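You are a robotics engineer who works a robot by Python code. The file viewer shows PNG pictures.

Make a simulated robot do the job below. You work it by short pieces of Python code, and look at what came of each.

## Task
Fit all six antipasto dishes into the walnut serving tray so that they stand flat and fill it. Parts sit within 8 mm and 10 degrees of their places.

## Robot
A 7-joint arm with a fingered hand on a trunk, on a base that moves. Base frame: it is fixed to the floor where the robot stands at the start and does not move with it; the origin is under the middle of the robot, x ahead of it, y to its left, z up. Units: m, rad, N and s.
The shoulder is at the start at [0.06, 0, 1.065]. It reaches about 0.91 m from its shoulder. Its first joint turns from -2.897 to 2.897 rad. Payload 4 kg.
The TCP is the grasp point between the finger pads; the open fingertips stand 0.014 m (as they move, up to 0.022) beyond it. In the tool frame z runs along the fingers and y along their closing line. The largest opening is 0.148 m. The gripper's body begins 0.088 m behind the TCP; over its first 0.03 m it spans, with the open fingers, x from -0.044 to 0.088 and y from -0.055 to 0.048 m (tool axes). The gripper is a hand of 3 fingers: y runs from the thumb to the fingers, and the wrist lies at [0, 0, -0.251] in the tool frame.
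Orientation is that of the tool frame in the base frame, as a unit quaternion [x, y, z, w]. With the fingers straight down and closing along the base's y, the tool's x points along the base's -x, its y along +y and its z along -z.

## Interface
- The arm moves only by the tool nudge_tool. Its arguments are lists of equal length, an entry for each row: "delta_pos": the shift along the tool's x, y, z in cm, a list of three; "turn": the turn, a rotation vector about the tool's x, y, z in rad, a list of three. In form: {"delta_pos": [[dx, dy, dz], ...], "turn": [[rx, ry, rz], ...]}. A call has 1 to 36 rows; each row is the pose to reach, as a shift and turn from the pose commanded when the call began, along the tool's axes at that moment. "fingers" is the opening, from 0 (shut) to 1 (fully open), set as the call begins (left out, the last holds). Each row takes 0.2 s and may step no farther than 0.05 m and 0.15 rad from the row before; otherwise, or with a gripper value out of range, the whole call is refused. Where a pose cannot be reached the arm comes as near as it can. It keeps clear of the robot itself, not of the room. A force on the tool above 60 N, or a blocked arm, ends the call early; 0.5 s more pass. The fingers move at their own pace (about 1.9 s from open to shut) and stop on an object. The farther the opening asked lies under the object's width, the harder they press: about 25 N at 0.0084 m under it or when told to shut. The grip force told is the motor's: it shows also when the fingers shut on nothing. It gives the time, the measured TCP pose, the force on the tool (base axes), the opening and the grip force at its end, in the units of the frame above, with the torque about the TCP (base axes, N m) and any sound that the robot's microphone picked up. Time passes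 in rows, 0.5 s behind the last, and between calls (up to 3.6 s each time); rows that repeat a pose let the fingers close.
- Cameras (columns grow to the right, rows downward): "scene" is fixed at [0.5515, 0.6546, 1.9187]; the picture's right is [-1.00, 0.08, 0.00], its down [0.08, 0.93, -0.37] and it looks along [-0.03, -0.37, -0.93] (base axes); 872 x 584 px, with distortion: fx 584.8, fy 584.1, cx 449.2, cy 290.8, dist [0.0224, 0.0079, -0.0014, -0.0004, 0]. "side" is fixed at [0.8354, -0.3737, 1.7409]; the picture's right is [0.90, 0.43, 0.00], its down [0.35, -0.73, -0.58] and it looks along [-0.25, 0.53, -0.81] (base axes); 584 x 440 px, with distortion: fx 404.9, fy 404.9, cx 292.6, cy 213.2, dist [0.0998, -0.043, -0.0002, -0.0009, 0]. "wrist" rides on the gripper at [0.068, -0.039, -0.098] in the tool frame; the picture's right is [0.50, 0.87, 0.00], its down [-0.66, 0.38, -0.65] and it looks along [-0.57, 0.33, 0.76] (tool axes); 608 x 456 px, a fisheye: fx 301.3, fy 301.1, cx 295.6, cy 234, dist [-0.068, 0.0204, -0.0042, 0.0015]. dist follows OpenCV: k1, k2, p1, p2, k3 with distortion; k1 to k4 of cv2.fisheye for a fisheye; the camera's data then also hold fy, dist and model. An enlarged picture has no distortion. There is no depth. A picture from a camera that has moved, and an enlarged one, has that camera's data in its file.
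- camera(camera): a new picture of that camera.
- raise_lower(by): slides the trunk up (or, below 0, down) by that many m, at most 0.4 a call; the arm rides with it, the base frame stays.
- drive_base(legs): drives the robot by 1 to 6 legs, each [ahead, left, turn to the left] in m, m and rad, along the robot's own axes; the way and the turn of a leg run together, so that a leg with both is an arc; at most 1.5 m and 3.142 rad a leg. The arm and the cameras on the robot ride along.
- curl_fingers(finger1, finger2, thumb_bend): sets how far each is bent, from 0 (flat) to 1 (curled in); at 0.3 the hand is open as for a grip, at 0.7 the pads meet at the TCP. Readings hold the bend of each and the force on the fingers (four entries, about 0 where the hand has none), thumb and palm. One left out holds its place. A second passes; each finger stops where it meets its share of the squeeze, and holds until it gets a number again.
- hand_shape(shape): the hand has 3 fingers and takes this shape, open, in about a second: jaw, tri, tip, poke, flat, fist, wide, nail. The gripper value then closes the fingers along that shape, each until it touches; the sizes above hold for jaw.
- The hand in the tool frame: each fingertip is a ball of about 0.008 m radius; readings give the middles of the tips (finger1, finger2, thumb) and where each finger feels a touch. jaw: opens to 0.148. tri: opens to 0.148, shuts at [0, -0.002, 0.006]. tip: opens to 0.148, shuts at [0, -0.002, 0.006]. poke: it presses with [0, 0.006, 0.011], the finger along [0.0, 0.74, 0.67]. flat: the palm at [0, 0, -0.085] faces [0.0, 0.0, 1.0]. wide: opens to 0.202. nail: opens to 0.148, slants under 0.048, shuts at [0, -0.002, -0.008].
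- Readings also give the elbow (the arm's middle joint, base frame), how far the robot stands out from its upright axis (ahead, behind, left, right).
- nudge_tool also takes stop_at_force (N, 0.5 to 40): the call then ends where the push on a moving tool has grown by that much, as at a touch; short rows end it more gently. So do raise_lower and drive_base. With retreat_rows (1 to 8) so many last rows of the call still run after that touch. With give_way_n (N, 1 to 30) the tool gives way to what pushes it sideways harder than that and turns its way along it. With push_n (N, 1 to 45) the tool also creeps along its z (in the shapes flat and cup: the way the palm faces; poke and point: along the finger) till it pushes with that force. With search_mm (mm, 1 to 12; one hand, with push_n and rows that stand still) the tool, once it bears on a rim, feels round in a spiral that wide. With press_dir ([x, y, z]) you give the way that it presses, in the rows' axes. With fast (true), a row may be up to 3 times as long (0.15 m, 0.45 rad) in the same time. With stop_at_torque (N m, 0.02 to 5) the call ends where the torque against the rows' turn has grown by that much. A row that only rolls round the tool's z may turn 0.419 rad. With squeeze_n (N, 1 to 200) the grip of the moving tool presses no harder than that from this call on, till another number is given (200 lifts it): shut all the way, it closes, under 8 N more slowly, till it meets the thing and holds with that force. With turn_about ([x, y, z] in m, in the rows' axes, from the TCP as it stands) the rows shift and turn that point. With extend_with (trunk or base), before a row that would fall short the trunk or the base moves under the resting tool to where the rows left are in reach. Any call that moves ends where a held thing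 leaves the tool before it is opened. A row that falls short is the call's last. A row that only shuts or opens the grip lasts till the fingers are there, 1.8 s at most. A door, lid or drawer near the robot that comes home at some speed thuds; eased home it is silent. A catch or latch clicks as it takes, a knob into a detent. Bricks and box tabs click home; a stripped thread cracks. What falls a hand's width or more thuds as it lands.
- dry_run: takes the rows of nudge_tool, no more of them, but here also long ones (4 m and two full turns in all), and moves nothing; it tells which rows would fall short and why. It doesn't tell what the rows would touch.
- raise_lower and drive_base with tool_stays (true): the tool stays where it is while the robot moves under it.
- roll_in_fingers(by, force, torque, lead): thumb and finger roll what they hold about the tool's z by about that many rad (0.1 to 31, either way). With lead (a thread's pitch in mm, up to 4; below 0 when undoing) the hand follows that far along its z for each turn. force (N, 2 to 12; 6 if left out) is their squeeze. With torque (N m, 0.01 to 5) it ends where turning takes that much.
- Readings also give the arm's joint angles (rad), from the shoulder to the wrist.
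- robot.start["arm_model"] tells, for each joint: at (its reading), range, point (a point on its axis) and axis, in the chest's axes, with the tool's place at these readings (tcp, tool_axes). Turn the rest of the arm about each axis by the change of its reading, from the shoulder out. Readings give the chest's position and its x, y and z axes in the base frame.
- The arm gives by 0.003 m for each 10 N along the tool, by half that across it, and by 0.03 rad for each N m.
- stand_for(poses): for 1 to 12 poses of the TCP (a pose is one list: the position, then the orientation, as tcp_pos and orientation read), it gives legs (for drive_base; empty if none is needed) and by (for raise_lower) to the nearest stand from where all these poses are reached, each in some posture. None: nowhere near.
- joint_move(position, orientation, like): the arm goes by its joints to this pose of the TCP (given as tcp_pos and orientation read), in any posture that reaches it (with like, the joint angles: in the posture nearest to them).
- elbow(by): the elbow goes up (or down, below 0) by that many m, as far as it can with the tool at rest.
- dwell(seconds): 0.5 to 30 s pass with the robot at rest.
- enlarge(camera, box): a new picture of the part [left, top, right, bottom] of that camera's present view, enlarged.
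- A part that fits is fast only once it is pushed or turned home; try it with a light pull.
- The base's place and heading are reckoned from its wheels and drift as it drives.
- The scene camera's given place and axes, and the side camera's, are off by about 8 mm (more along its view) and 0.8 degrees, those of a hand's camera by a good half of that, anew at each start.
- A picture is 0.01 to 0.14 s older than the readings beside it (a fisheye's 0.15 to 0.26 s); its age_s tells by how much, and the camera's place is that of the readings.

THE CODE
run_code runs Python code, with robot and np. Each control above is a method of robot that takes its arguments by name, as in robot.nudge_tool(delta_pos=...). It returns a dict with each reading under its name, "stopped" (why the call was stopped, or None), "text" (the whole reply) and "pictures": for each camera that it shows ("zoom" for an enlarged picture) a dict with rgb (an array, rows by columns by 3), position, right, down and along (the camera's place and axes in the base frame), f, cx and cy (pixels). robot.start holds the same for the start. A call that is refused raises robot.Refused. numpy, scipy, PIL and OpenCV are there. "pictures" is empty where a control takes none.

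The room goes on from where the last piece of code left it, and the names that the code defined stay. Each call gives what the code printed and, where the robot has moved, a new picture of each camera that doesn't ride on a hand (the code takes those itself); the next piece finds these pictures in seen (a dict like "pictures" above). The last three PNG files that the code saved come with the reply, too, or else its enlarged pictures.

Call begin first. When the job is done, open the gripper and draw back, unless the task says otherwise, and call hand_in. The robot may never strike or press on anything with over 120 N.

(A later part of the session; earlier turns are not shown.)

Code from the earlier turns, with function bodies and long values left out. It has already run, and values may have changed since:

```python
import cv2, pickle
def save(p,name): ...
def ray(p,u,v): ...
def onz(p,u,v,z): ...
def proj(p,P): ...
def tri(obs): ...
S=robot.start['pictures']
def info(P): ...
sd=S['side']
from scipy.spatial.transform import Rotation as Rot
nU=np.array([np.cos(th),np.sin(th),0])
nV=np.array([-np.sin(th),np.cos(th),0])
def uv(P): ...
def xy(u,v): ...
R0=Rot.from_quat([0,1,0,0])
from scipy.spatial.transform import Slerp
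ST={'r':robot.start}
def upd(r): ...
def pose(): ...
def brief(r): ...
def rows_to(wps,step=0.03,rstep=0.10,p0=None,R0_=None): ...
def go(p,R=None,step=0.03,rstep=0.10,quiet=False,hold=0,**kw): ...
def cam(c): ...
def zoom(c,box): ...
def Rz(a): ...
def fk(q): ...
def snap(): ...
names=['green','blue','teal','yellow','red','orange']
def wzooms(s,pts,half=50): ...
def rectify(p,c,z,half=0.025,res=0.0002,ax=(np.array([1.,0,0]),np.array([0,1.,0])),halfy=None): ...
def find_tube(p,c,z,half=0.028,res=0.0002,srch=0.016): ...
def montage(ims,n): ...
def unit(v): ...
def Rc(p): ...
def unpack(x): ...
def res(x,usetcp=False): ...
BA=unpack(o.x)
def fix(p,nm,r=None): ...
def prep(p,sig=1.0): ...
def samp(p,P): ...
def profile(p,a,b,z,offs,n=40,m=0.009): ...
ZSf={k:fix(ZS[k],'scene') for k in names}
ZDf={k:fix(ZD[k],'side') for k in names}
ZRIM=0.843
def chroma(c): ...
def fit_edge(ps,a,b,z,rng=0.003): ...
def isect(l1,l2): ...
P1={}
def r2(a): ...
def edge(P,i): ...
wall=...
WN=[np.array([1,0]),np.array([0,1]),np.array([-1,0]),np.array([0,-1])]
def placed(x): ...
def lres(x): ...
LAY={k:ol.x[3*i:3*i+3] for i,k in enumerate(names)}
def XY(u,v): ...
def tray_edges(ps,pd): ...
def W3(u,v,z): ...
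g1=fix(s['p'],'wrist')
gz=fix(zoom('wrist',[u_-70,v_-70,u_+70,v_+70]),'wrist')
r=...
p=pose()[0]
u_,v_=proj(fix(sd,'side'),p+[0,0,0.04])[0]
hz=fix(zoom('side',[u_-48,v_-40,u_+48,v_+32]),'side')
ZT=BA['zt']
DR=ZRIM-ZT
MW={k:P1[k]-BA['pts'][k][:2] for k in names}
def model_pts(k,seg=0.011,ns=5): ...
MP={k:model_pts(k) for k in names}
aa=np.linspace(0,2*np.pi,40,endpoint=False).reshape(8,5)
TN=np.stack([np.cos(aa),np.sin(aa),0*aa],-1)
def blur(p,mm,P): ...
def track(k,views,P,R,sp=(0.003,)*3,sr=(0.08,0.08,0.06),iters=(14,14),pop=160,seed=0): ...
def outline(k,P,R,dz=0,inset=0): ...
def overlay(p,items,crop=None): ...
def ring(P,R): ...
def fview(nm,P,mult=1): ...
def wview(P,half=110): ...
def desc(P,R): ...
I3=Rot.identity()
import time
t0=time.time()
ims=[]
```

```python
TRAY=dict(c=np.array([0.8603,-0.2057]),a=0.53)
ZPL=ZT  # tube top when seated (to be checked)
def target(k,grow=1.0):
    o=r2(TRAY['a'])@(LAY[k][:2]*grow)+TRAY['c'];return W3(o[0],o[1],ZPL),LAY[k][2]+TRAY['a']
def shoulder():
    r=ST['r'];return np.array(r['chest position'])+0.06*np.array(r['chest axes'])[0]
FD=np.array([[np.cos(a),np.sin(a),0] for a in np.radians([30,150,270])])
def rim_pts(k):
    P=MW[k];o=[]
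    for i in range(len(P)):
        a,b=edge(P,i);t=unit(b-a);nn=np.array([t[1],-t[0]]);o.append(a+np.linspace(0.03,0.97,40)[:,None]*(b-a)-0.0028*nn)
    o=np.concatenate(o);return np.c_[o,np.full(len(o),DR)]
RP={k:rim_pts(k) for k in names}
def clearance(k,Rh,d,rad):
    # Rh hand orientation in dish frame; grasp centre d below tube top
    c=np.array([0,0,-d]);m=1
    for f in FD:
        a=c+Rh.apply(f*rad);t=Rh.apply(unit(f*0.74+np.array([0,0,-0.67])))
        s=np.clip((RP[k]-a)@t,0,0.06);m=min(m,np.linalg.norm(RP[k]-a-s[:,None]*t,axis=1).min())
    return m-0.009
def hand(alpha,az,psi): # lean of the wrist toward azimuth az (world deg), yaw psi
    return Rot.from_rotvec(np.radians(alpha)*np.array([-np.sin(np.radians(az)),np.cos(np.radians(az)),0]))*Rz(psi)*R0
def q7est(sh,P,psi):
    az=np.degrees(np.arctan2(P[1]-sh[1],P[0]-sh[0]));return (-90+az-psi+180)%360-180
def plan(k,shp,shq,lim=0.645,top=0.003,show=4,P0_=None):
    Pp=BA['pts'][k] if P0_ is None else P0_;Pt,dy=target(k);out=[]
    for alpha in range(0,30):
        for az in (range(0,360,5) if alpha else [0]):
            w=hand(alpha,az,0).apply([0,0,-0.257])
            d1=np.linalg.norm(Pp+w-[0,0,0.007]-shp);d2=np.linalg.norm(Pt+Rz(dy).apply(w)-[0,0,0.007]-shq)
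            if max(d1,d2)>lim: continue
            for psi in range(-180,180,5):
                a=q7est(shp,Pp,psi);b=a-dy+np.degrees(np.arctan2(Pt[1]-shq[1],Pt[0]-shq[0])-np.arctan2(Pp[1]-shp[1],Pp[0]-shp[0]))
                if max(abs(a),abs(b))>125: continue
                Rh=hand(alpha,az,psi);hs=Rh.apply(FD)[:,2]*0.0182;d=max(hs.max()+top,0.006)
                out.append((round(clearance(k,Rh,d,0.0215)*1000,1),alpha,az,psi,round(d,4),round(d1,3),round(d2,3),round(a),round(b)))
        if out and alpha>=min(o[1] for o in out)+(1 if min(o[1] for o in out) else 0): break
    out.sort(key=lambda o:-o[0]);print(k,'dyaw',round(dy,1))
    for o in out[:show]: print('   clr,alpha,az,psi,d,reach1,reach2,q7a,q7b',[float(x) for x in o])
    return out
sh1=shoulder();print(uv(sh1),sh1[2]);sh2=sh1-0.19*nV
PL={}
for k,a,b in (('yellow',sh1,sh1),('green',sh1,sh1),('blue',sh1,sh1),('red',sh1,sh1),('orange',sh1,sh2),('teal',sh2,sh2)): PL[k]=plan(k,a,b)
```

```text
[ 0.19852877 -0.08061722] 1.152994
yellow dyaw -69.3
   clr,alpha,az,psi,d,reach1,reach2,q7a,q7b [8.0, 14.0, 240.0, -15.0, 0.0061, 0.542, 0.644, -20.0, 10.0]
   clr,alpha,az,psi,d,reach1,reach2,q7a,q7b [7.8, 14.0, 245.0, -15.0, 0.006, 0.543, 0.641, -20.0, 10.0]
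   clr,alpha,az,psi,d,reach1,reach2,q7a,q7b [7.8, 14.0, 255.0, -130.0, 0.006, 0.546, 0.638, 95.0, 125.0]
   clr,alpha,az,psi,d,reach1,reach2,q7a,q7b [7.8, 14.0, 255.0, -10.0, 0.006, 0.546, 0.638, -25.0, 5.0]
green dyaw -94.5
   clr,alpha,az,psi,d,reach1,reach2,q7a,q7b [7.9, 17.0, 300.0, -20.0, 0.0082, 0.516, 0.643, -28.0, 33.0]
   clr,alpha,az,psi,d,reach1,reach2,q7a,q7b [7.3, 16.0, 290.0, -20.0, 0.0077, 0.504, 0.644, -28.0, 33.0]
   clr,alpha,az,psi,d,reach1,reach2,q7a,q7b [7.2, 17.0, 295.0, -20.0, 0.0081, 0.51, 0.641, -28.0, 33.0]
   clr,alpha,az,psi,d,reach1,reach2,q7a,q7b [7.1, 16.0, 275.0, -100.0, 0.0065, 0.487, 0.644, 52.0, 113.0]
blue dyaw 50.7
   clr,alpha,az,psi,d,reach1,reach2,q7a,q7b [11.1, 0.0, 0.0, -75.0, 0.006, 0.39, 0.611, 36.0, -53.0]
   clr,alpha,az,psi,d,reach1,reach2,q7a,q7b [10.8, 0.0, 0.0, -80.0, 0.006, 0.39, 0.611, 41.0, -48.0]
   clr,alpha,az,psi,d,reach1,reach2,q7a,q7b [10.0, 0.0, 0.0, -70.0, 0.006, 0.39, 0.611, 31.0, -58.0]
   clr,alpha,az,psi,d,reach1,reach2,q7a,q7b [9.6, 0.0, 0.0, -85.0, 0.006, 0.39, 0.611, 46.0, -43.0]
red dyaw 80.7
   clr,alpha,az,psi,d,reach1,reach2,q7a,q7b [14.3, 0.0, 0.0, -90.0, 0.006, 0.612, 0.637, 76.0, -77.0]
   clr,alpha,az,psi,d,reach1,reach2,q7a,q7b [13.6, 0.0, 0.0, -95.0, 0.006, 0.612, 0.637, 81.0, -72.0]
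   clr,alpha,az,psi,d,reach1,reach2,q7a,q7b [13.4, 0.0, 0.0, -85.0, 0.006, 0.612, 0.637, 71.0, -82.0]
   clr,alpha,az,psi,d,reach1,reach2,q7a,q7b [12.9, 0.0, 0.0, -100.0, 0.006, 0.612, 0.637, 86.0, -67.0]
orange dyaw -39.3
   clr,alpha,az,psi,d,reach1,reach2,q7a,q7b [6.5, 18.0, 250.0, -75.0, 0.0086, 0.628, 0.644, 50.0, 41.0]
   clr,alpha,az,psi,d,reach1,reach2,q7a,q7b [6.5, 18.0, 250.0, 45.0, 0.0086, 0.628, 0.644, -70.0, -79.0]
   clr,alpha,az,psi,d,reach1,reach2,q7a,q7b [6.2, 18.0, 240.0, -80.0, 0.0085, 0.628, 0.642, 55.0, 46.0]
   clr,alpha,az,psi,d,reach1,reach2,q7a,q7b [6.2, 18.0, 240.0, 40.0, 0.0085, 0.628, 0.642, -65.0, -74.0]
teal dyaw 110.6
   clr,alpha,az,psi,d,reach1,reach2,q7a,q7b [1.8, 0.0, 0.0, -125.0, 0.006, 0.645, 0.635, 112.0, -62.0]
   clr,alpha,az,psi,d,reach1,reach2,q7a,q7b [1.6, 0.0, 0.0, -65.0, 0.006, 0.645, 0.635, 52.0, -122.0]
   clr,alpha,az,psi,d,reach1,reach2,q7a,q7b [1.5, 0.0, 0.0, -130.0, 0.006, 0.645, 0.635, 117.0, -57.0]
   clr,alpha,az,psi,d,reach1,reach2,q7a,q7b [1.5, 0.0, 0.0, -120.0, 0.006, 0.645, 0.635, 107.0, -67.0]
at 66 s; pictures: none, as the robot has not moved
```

```python
SIGN=np.array([W3(0.589,v,1.07) for v in np.linspace(-0.145,-0.59,60)]+[W3(0.589-0.15*s,-0.145,1.07-0.26*s) for s in np.linspace(0,1,20)])
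def armclear(r=None):
    r=r or ST['r'];p,R=np.array(r['tcp_pos']),Rot.from_quat(r['orientation']);w=p+R.apply([0,0,-0.251]);e=np.array(r['elbow']);sh=shoulder();o=[]
    for a,b in ((sh,e),(e,w),(w,p)):
        t=b-a;s=np.clip((SIGN-a)@t/(t@t),0,1);o.append(np.linalg.norm(SIGN-a-s[:,None]*t,axis=1).min())
    print('   axis dist to sign',np.round(o,3),'elbow',uv(e).round(3),e[2],'reach',round(np.linalg.norm(w-sh),3),'trunk',r['trunk travel left (down, up)'])
    return min(o)
Hy=hand(14,245,-15);Pt,dy=target('yellow');Hp=Rz(dy)*Hy
go(W3(0.675,0.24,0.95),Hy,fingers=0.18);armclear()
go(W3(0.76,0.08,0.95),Rz(dy*0.6)*Hy);armclear()
go(W3(0.84,-0.02,0.95),Hp);armclear()
```

```text
t 67.5 tcp [0.5719 0.4301 0.9498] uv [0.6743 0.2394] F [-0.1, 0.8, -1.3] w 0.0264 q [0.045, 0.969, 0.96, 1.585, -0.993, 0.84, 0.223] stop None
   axis dist to sign [0.286 0.276 0.36 ] elbow [ 0.487 -0.065] 1.3295 reach 0.516 trunk [-0.59, 0.0]
t 69.5 tcp [0.702  0.3052 0.9524] uv [0.7611 0.0813] F [0.9, 0.0, 0.1] w 0.0264 q [0.206, 0.892, 0.778, 1.545, -0.913, 0.812, 0.627] stop None
   axis dist to sign [0.293 0.235 0.261] elbow [ 0.476 -0.113] 1.3456 reach 0.526 trunk [-0.59, 0.0]
t 71.0 tcp [0.8062 0.2311 0.9502] uv [ 0.8384 -0.0206] F [0.3, -0.3, 0.2] w 0.0264 q [0.197, 1.033, 0.658, 1.164, -0.838, 0.986, 0.789] stop None
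   axis dist to sign [0.25  0.205 0.257] elbow [ 0.502 -0.122] 1.3047 reach 0.592 trunk [-0.59, 0.0]
at 71 s; pictures: scene, side
```

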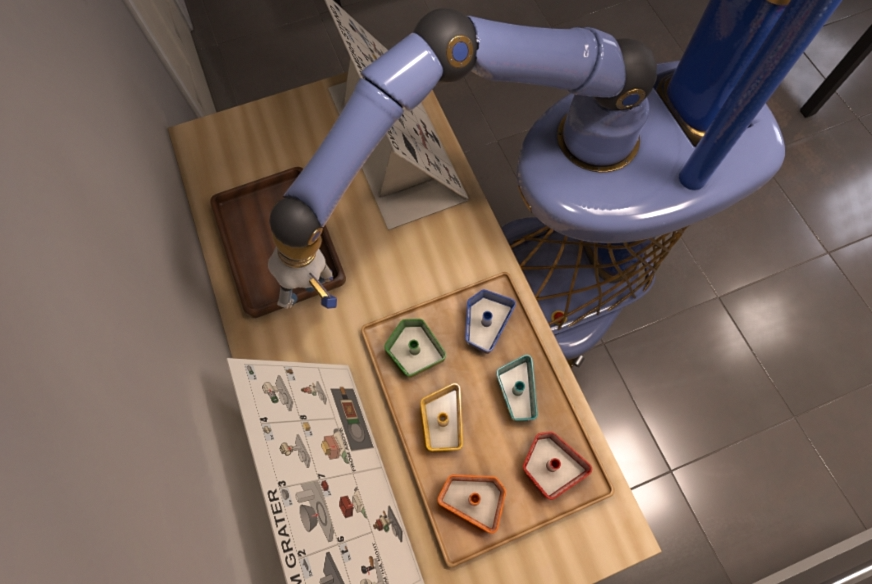

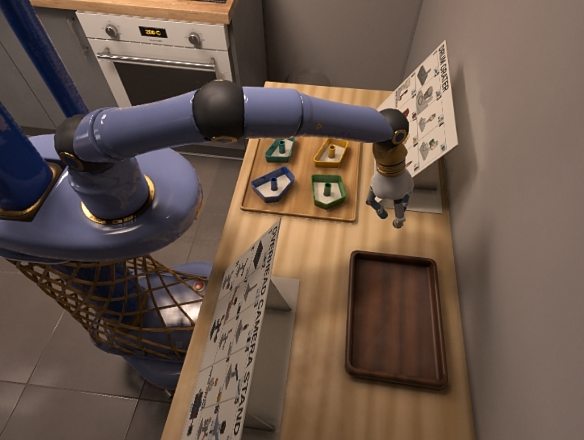

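```python
r=upd(robot.elbow(by=0.08));brief(r);armclear()
go(Pt+[0,0,0.04],Hp,step=0.02);armclear()
go(Pt+[0,0,0.0],Hp,step=0.01,stop_at_force=5);armclear();print(Pt,np.degrees((pose()[1]*Hp.inv()).magnitude()))
s=snap();tw=fix(s['p'],'wrist');save(s['p'],'w1.png')
im=rectify(tw,xy(0.8603,-0.2057),0.832,0.125,0.0004,(nU,nV),0.17);save(im,'w2.png')
```

```text
t 72.0 tcp [0.8066 0.2313 0.95  ] uv [ 0.8389 -0.0205] F [0.2, 0.4, -0.1] w 0.0264 q [0.07, 0.969, 0.396, 1.166, -0.578, 0.901, 0.668] stop None
   axis dist to sign [0.268 0.219 0.258] elbow [ 0.497 -0.087] 1.3181 reach 0.592 trunk [-0.59, 0.0]
t 73.6 tcp [0.885  0.1677 0.8946] uv [ 0.8947 -0.1046] F [-0.1, -0.2, 0.3] w 0.0264 q [0.143, 1.26, 0.4, 0.742, -0.557, 0.99, 0.419] stop None
   axis dist to sign [0.172 0.14  0.266] elbow [ 0.526 -0.113] 1.2263 reach 0.641 trunk [-0.59, 0.0]
t 75.5 tcp [0.8859 0.1701 0.8551] uv [ 0.8962 -0.1026] F [0.9, -0.1, 0.5] w 0.0264 q [0.129, 1.33, 0.384, 0.717, -0.562, 0.937, 0.419] stop None
   axis dist to sign [0.145 0.114 0.261] elbow [ 0.533 -0.109] 1.1993 reach 0.644 trunk [-0.59, 0.0]
[0.88508602 0.1694093  0.85525044] 0.2167603349271323
at 77 s; pictures: scene, side, w1.png, w2.png
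```

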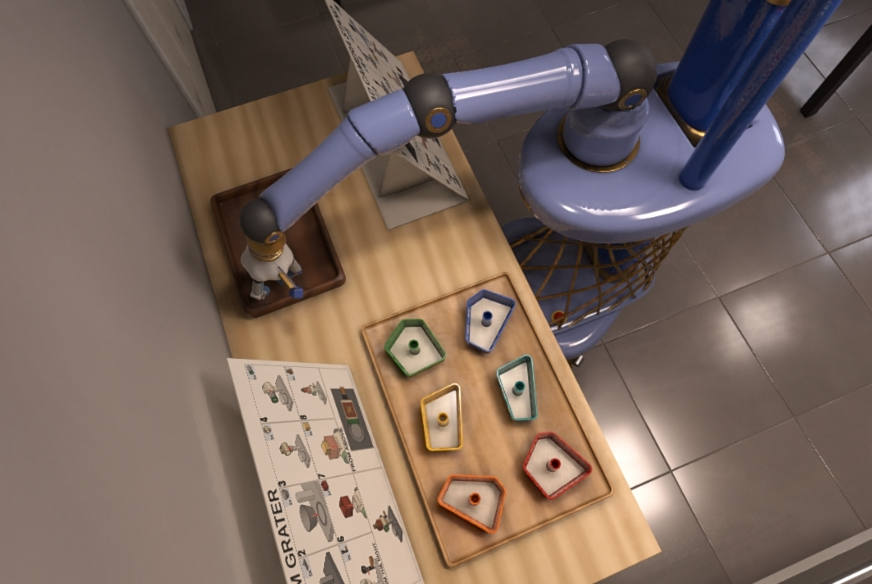

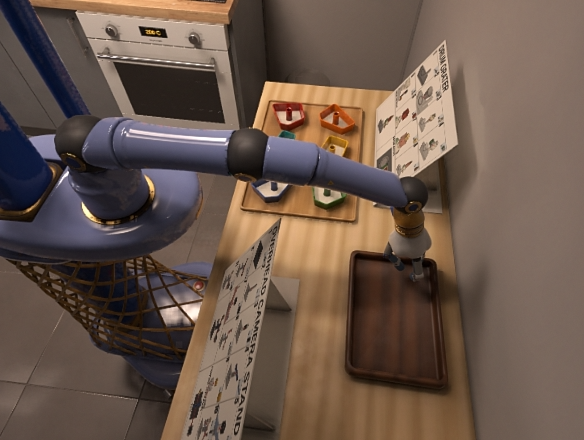

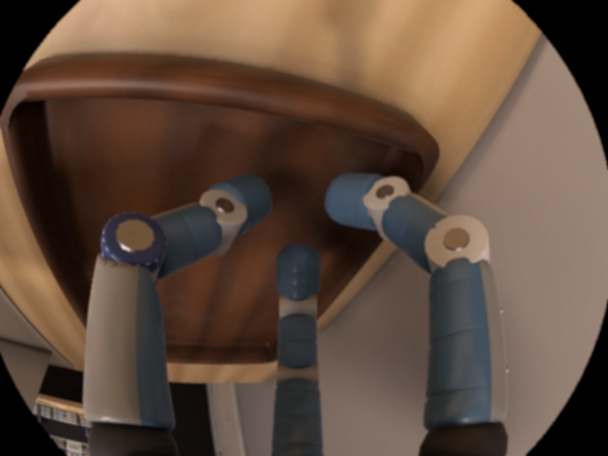

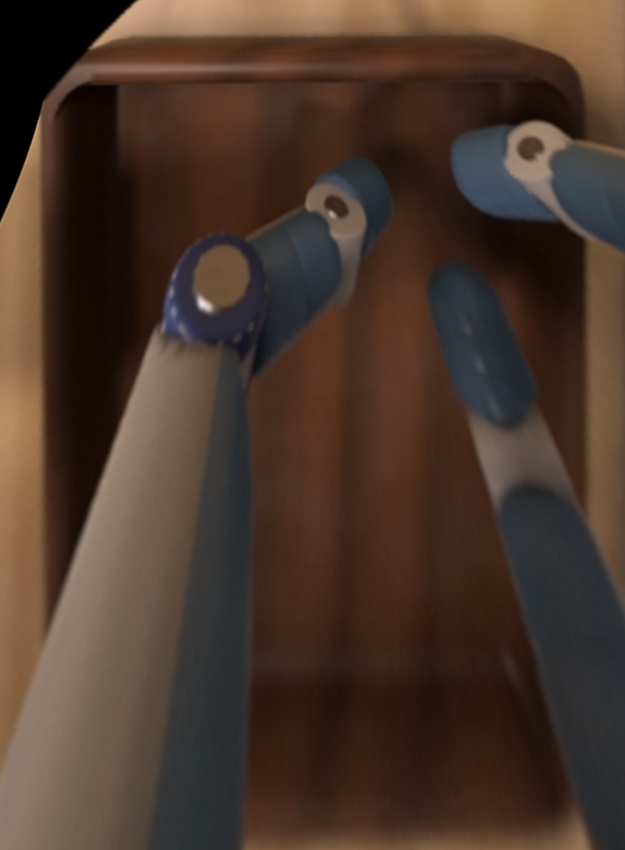

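```python
OFF=np.array([0.002,0,0])
GZ=np.array([0,0,0.006])
def tcp_for(G,R): return G-R.apply(GZ)
def meas_tube(P,half=55):
    upd(robot.dwell(seconds=0.5))
    z=wview(P,half);Q,r_,s_,v=find_tube(z,P,ZT,srch=0.008);print('   tube by wrist - guess mm',((Q-P)*1000).round(1),'r',round(r_,4),'score',round(s_,2));return Q,s_,v
go(Pt+[0,0,0.06],Hp,step=0.02)
go(W3(0.78,0.06,0.94),Rz(dy*0.6)*Hy)
Pp=BA['pts']['yellow']+OFF
go(tcp_for(Pp+[0,0,0.07],Hy),Hy)
go(tcp_for(Pp+[0,0,0.025],Hy),Hy,step=0.015)
Q,s_,v=meas_tube(Pp);save(v,'w1.png');save(cam('wrist'),'w2.png')
```

```text
t 77.6 tcp [0.8843 0.1692 0.917 ] uv [ 0.8944 -0.103 ] F [0.6, -0.5, 1.0] w 0.0264 q [0.138, 1.213, 0.387, 0.764, -0.534, 1.005, 0.417] stop None
t 79.5 tcp [0.7254 0.2899 0.9382] uv [0.7789 0.0597] F [0.2, -0.5, -0.1] w 0.0264 q [0.07, 0.862, 0.494, 1.478, -0.632, 0.705, 0.398] stop None
t 81.7 tcp [0.5609 0.4734 0.9324] uv [0.6768 0.284 ] F [-0.1, -0.9, 0.0] w 0.0264 q [-0.202, 0.946, 0.695, 1.45, -0.754, 0.757, 0.113] stop None
t 82.9 tcp [0.5613 0.4743 0.8851] uv [0.6775 0.2847] F [0.5, 0.1, 0.2] w 0.0264 q [-0.232, 1.018, 0.635, 1.454, -0.792, 0.663, 0.143] stop None
   tube by wrist - guess mm [-1.  -0.9  0. ] r 0.0074 score 0.44
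at 83 s; pictures: scene, side, w1.png, w2.png
```

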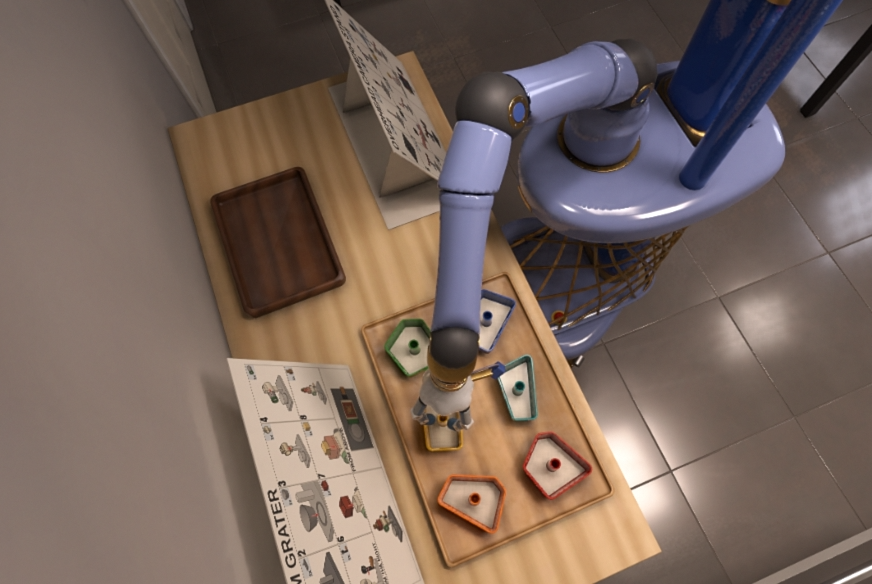

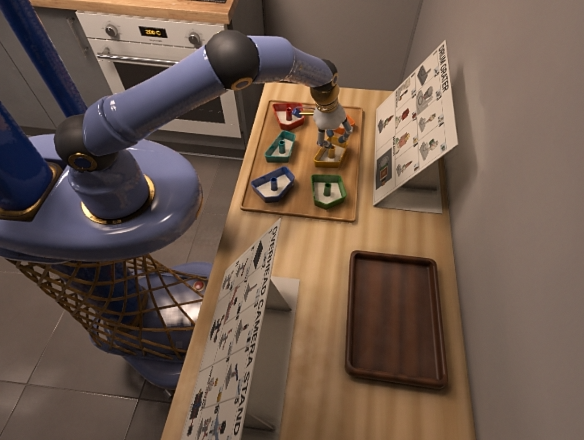

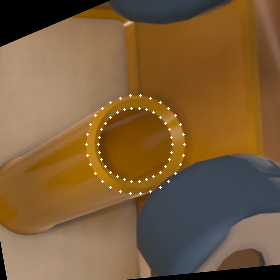

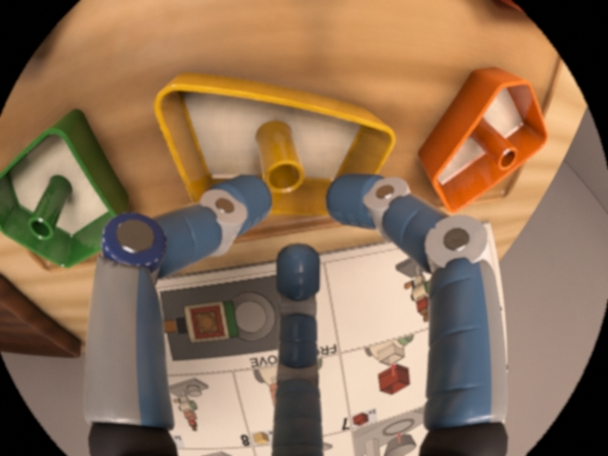

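```python
r=go(tcp_for(Q-[0,0,0.007],Hy),Hy,step=0.008,stop_at_force=4);print(r['finger forces'])
Q2,s_,v=meas_tube(Q);p,R=pose();print('grasp centre - tube',((p+R.apply(GZ)-Q2)*1000).round(1))
save(wview(Q,110),'w1.png');save(fview('side',Q-OFF),'w2.png')
```

```text
t 85.1 tcp [0.5574 0.4707 0.8543] uv [0.6727 0.2825] F [0.1, -0.3, 0.6] w 0.0264 q [-0.258, 1.061, 0.59, 1.457, -0.819, 0.613, 0.169] stop None
[0.0, 0.0, 0.0, 0.0, 0.0, 0.0]
   tube by wrist - guess mm [0.1 0.3 0. ] r 0.0075 score 0.44
grasp centre - tube [-2.2 -2.1 -6.6]
at 86 s; pictures: scene, side, w1.png, w2.png
```

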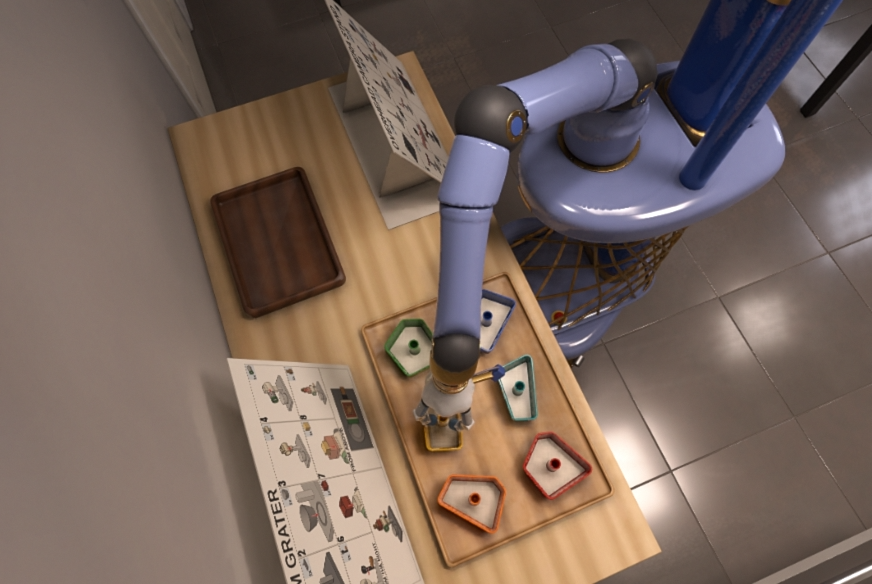

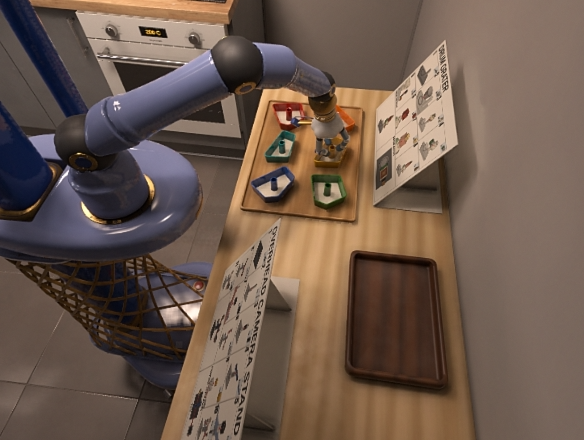

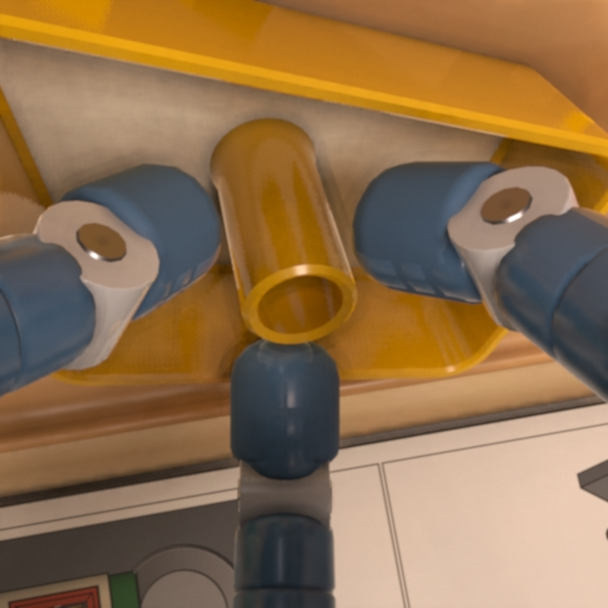

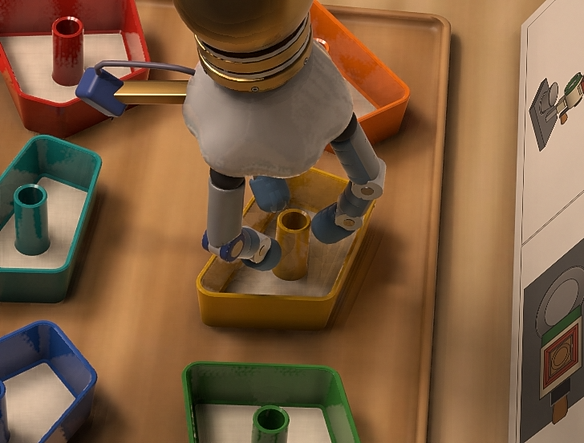

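```python
r=go(tcp_for(Q2-[0,0,0.007],Hy),Hy,step=0.008)
Q2,s_,v=meas_tube(Q);p,R=pose();print('grasp centre - tube',((p+R.apply(GZ)-Q2)*1000).round(1))
def still(n=6,**kw): return upd(robot.nudge_tool(delta_pos=[[0,0,0]]*n,turn=[[0,0,0]]*n,**kw))
def rel(d,step=0.008,**kw): return go(pose()[0]+np.array(d),None,step=step,**kw)
def grip(r): print('   w',r['grip_width'],'gf',r['gripper_force'],'ff',r['finger forces'],'F',r['force'],'M',r['moment'],'tips',r['fingertips'])
r=still(8,fingers=0.0,squeeze_n=15);grip(r)
def shifted(p,o): q=dict(p);q['position']=p['position']-o;return q
def look(k,P,R,wrist=True,name='w1.png',**kw):
    upd(robot.dwell(seconds=0.5))
    V=[fview('scene',P+[0,0,-0.012]),fview('side',P+[0,0,-0.012])]
    P1_,R1,s1=track(k,V,P,R,**kw);print('   fixed:',desc(P1_,R1),round(s1,3))
    ims=[overlay(p,[(outline(k,P1_,R1),(255,255,255)),(ring(P1_,R1),(255,255,255))]) for p in V];ims[0]=ims[0][:,136:736]
    out=[(P1_,R1)]
    if wrist:
        w=wview(P1_+OFF+[0,0,-0.012],170);P2,R2,s2=track(k,[w],P1_+OFF,R1,sp=(0.002,)*3,sr=(0.03,)*3);print('   wrist:',desc(P2-OFF,R2),round(s2,3))
        ims.append(overlay(w,[(outline(k,P2,R2),(255,255,255)),(ring(P2,R2),(255,255,255))]));out.append((P2,R2))
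    save(montage(ims,3),name);ST['V']=V;return out
o1=look('yellow',BA['pts']['yellow'],I3)
```

```text
t 86.1 tcp [0.56   0.472  0.8545] uv [0.6755 0.2829] F [0.3, 0.2, -0.1] w 0.0264 q [-0.258, 1.07, 0.593, 1.442, -0.815, 0.62, 0.161] stop None
   tube by wrist - guess mm [ 0.7 -0.5  0. ] r 0.0075 score 0.45
grasp centre - tube [-0.2 -0.2 -6.4]
   w 0.0172 gf 15.1 ff [13.7, 13.5, 0.0, 0.0, 13.2, 0.0] F [0.1, 0.2, -0.8] M [-0.03, 0.01, 0.01] tips [[0.0128, 0.0081, 0.005], [-0.0133, 0.0075, 0.0044], [0.0001, -0.0139, 0.0045]]
   fixed: uv [0.675  0.2856] z 0.8562 yaw 0.88 lean(u,v) [-1.5  0.4] 0.336
   wrist: uv [0.6748 0.2843] z 0.8556 yaw 1.02 lean(u,v) [-1.4 -0.6] 0.35
at 90 s; pictures: scene, side, w1.png
```

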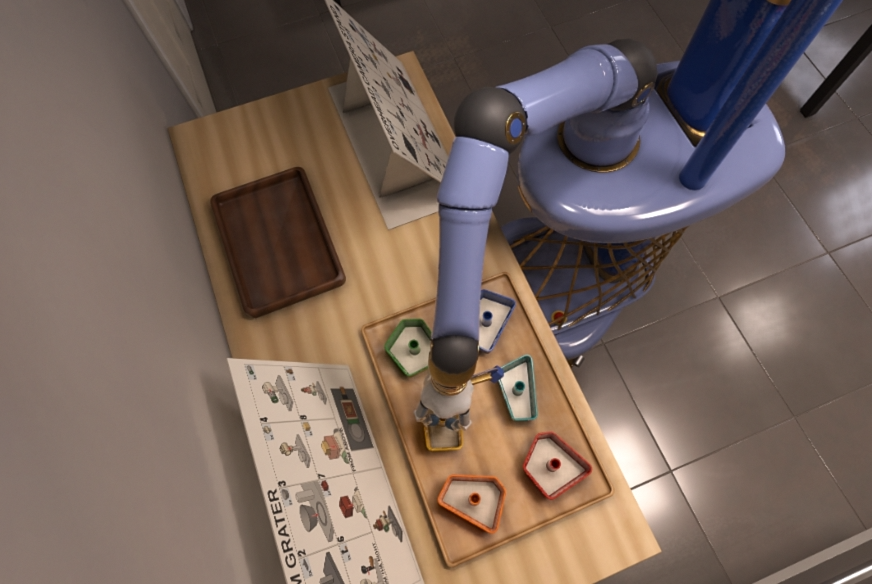

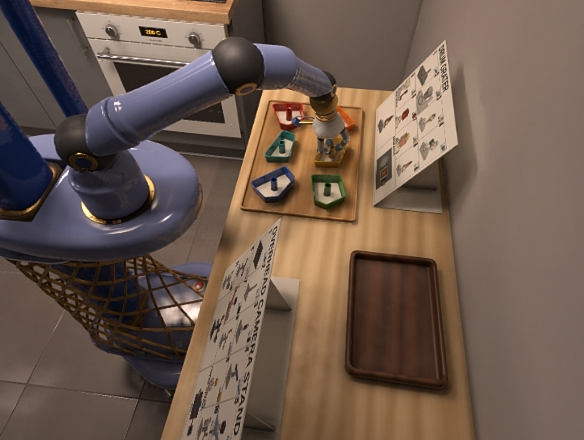

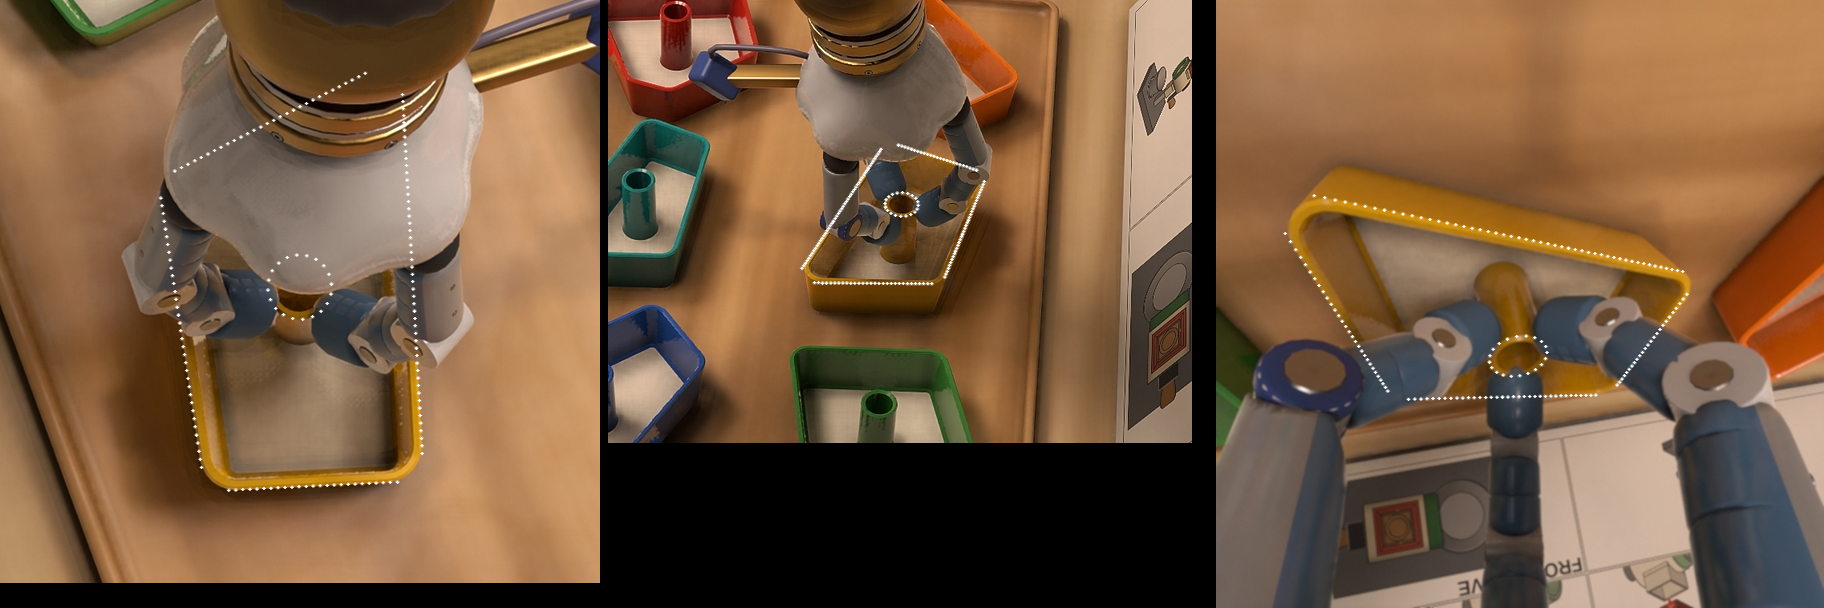

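```python
r=rel([0,0,0.02],step=0.005);grip(r)
o2=look('yellow',o1[0][0]+[0,0,0.02],o1[0][1],sr=(0.1,0.1,0.05))
r=upd(robot.dwell(seconds=5));grip(r)
o2=look('yellow',*o2[0])
```

```text
t 90.8 tcp [0.5616 0.4724 0.8736] uv [0.6772 0.2828] F [0.0, 0.5, -0.7] w 0.0172 q [-0.234, 1.047, 0.639, 1.445, -0.827, 0.663, 0.164] stop None
   w 0.0172 gf 14.8 ff [13.8, 12.9, 0.0, 0.0, 12.7, 0.0] F [0.0, 0.5, -0.7] M [-0.02, 0.01, 0.04] tips [[0.013, 0.0063, 0.0052], [-0.0133, 0.0075, 0.0044], [0.0001, -0.0139, 0.0045]]
   fixed: uv [0.6757 0.2864] z 0.8758 yaw 1.47 lean(u,v) [-3.9  0.2] 0.333
   wrist: uv [0.6761 0.2843] z 0.8746 yaw 1.58 lean(u,v) [-3.3 -1.7] 0.363
   w 0.0172 gf 15.3 ff [13.6, 13.1, 0.0, 0.0, 12.6, 0.0] F [0.0, 0.5, -1.0] M [0.0, 0.0, -0.02] tips [[0.013, 0.0063, 0.0052], [-0.0133, 0.0075, 0.0044], [0.0001, -0.0139, 0.0045]]
   fixed: uv [0.6759 0.2861] z 0.8757 yaw 1.31 lean(u,v) [-3.1 -0.5] 0.335
   wrist: uv [0.6761 0.2842] z 0.8746 yaw 1.24 lean(u,v) [-2.9 -1.9] 0.37
at 97 s; pictures: scene, side, w1.png
```

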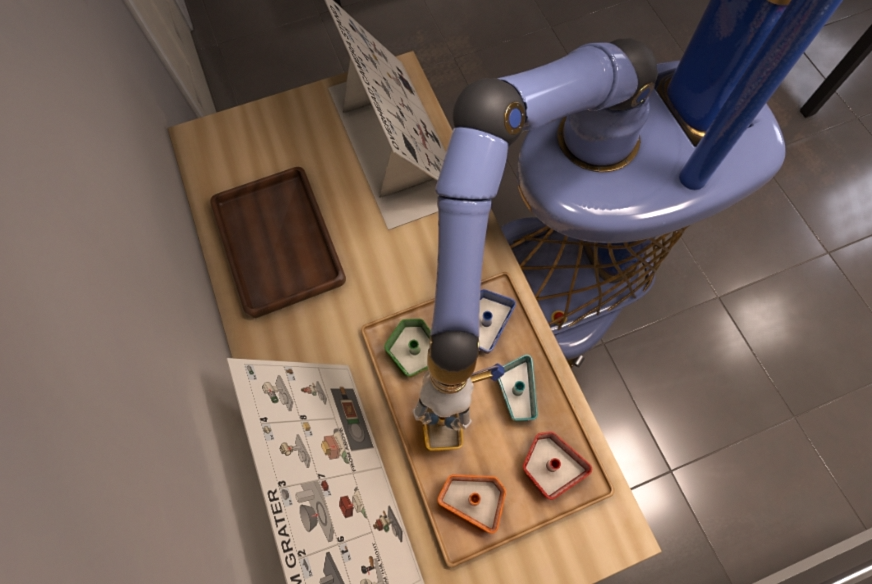

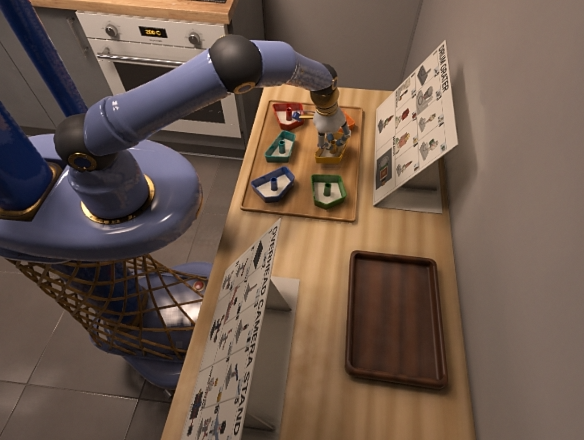

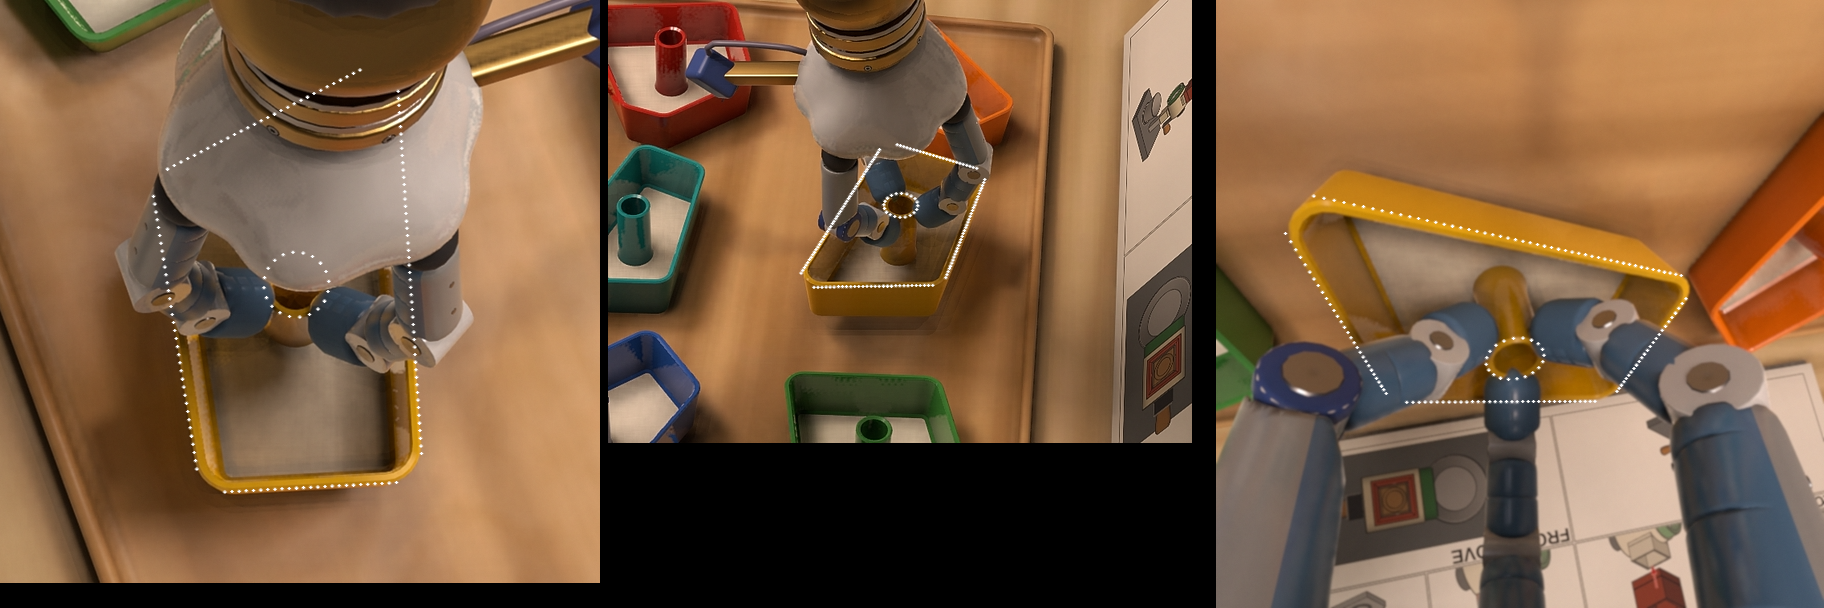

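```python
for q4 in (0.72,0.6,0.5,0.4,0.2,0.035):
    q=list(ST['r']['joint angles']);q[3]=q4;pts=fk(q)[2];print(q4,round(np.linalg.norm(pts[5]-pts[1]),4),end='; ')
def hand_for(Pd,Rd,Pt,Rt,hp=None):
    p,R=hp or pose();dR=Rt*Rd.inv();return Pt+OFF+dR.apply(p-Pd-OFF),dR*R
def reach(p,R): return np.linalg.norm(p+R.apply([0,0,-0.251])-shoulder())
Pd=o2[0][0];Rd=Slerp([0,1],Rot.concatenate([o2[0][1],o2[1][1]]))(0.5);hp=pose()
Pt,dy=target('yellow')
pf,Rf=hand_for(Pd,Rd,Pt,Rz(dy));print('final reach',reach(pf,Rf))
go(*hand_for(Pd,Rd,Pd+[0,0,0.06],I3,hp),step=0.015)
go(*hand_for(Pd,Rd,W3(0.75,0.08,0.935),Rz(dy*0.6),hp),step=0.02,rstep=0.07);armclear()
r=upd(robot.elbow(by=0.05));armclear()
r=go(*hand_for(Pd,Rd,Pt+[0,0,0.05],Rz(dy),hp),step=0.02,rstep=0.07);armclear();grip(r)
o3=look('yellow',Pt+[0,0,0.05],Rz(dy));print(desc(Pt,Rz(dy)))
```

```text
0.72 0.6434; 0.6 0.6521; 0.5 0.6576; 0.4 0.6614; 0.2 0.664; 0.035 0.6612; final reach 0.6529373618325212
t 98.3 tcp [0.5613 0.4735 0.935 ] uv [0.6772 0.284 ] F [0.4, 0.4, -0.9] w 0.0172 q [-0.199, 0.981, 0.719, 1.381, -0.716, 0.843, 0.084] stop None
t 100.8 tcp [0.6897 0.2971 0.9313] uv [0.747  0.0773] F [0.3, 0.8, -1.0] w 0.017 q [0.058, 0.834, 0.51, 1.553, -0.609, 0.707, 0.459] stop None
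   axis dist to sign [0.31  0.237 0.251] elbow [ 0.469 -0.079] 1.3594 reach 0.523 trunk [-0.59, 0.0]
   axis dist to sign [0.313 0.239 0.251] elbow [ 0.467 -0.071] 1.3602 reach 0.522 trunk [-0.59, 0.0]
t 104.3 tcp [0.8861 0.1666 0.9014] uv [ 0.8954 -0.106 ] F [0.8, 0.3, -1.3] w 0.017 q [0.113, 1.304, 0.335, 0.599, -0.408, 1.096, 0.335] stop None
   axis dist to sign [0.156 0.132 0.276] elbow [ 0.529 -0.11 ] 1.2093 reach 0.652 trunk [-0.59, 0.0]
   w 0.017 gf 14.4 ff [13.0, 12.9, 0.1, 0.1, 11.7, 0.0] F [0.8, 0.3, -1.3] M [0.0, 0.03, 0.02] tips [[0.0128, 0.0084, 0.0049], [-0.0134, 0.0072, 0.0053], [0.0001, -0.0139, 0.0045]]
   fixed: uv [ 0.8959 -0.1032] z 0.9040 yaw -69.79 lean(u,v) [-1.2 -1.1] 0.377
   wrist: uv [ 0.8952 -0.1061] z 0.9029 yaw -69.84 lean(u,v) [-1.4  0.1] 0.377
uv [ 0.8952 -0.103 ] z 0.8553 yaw -69.32 lean(u,v) [0. 0.]
at 105 s; pictures: scene, side, w1.png
```

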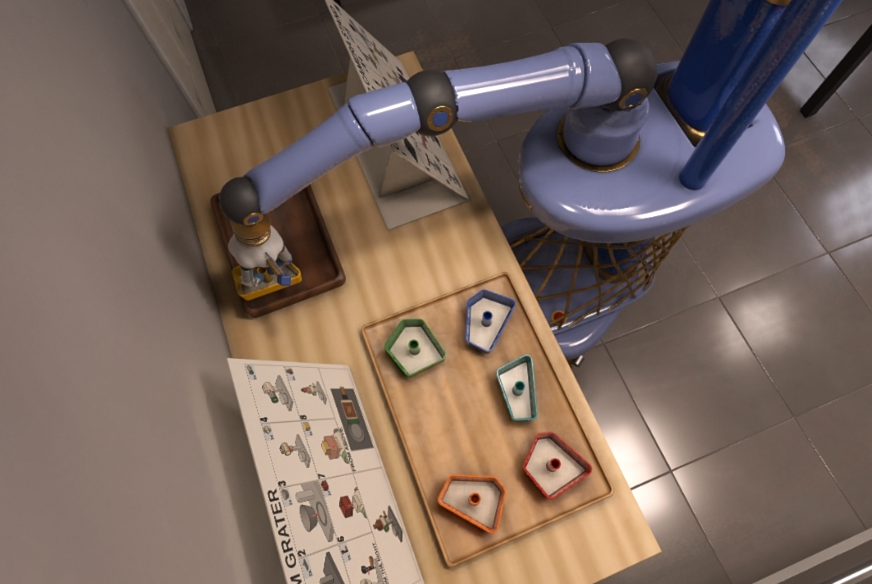

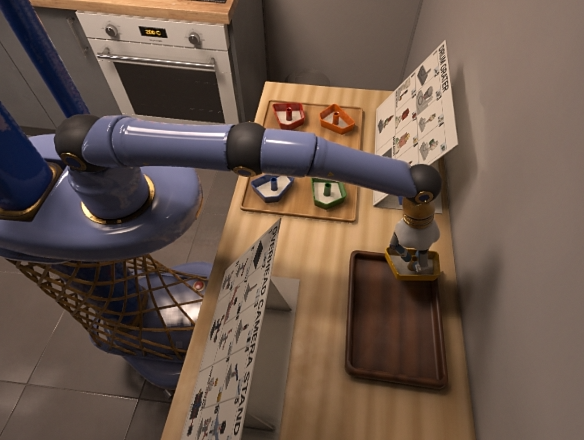

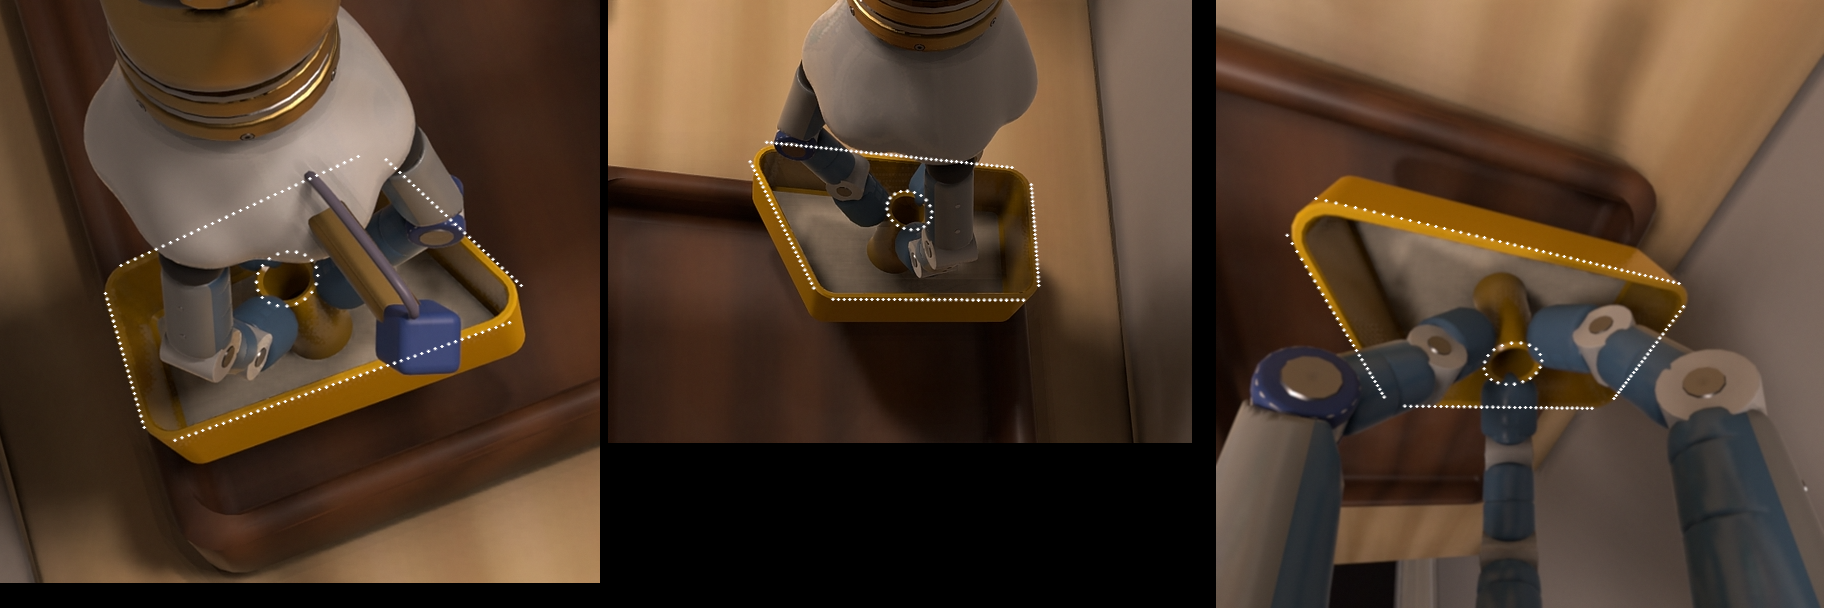

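```python
def target(k,out=0.001):
    o=LAY[k][:2].copy()
    for e,w in wall[k]: o=o+out*WN[w]
    o=r2(TRAY['a'])@o+TRAY['c'];return W3(o[0],o[1],ZPL),LAY[k][2]+TRAY['a']
def yawof(R): x=R.apply([1,0,0]);return np.degrees(np.arctan2(x[1],x[0]))
def servo(k,Pd,Rd,dz,level=0.0,step=0.006,saf=4,out=0.001):
    Pt,dy=target(k,out)
    Rw=Rz(dy-yawof(Rd))*Rd;Rw=Slerp([0,1],Rot.concatenate([Rw,Rz(dy)]))(level)
    p,R=hand_for(Pd,Rd,Pt+[0,0,dz],Rw);print('   reach',round(reach(p,R),3))
    r=go(p,R,step=step,stop_at_force=saf);armclear();return r,Pt+[0,0,dz],Rw
r,Pe,Re=servo('yellow',*o3[0],0.012);grip(r)
o4=look('yellow',Pe,Re,sr=(0.03,)*3);print(desc(target('yellow')[0],Rz(dy)))
```

```text
reach 0.654
t 106.7 tcp [0.886  0.1688 0.8658] uv [ 0.8959 -0.1039] F [0.2, 0.5, -1.1] w 0.017 q [0.105, 1.368, 0.325, 0.576, -0.412, 1.051, 0.33] stop None
   axis dist to sign [0.136 0.11  0.27 ] elbow [ 0.534 -0.107] 1.1883 reach 0.653 trunk [-0.59, 0.0]
   w 0.017 gf 15.4 ff [12.9, 13.0, 0.1, 0.0, 11.9, 0.1] F [0.2, 0.5, -1.1] M [0.01, -0.01, 0.03] tips [[0.0128, 0.0084, 0.0049], [-0.0134, 0.0072, 0.0053], [0.0001, -0.0139, 0.0045]]
   fixed: uv [ 0.8965 -0.1016] z 0.8686 yaw -69.17 lean(u,v) [-1.6 -0.8] 0.382
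   wrist: uv [ 0.895  -0.1038] z 0.8681 yaw -69.01 lean(u,v) [-1.9  0.3] 0.362
uv [ 0.8962 -0.102 ] z 0.8553 yaw -69.32 lean(u,v) [0. 0.]
at 107 s; pictures: scene, side, w1.png
```

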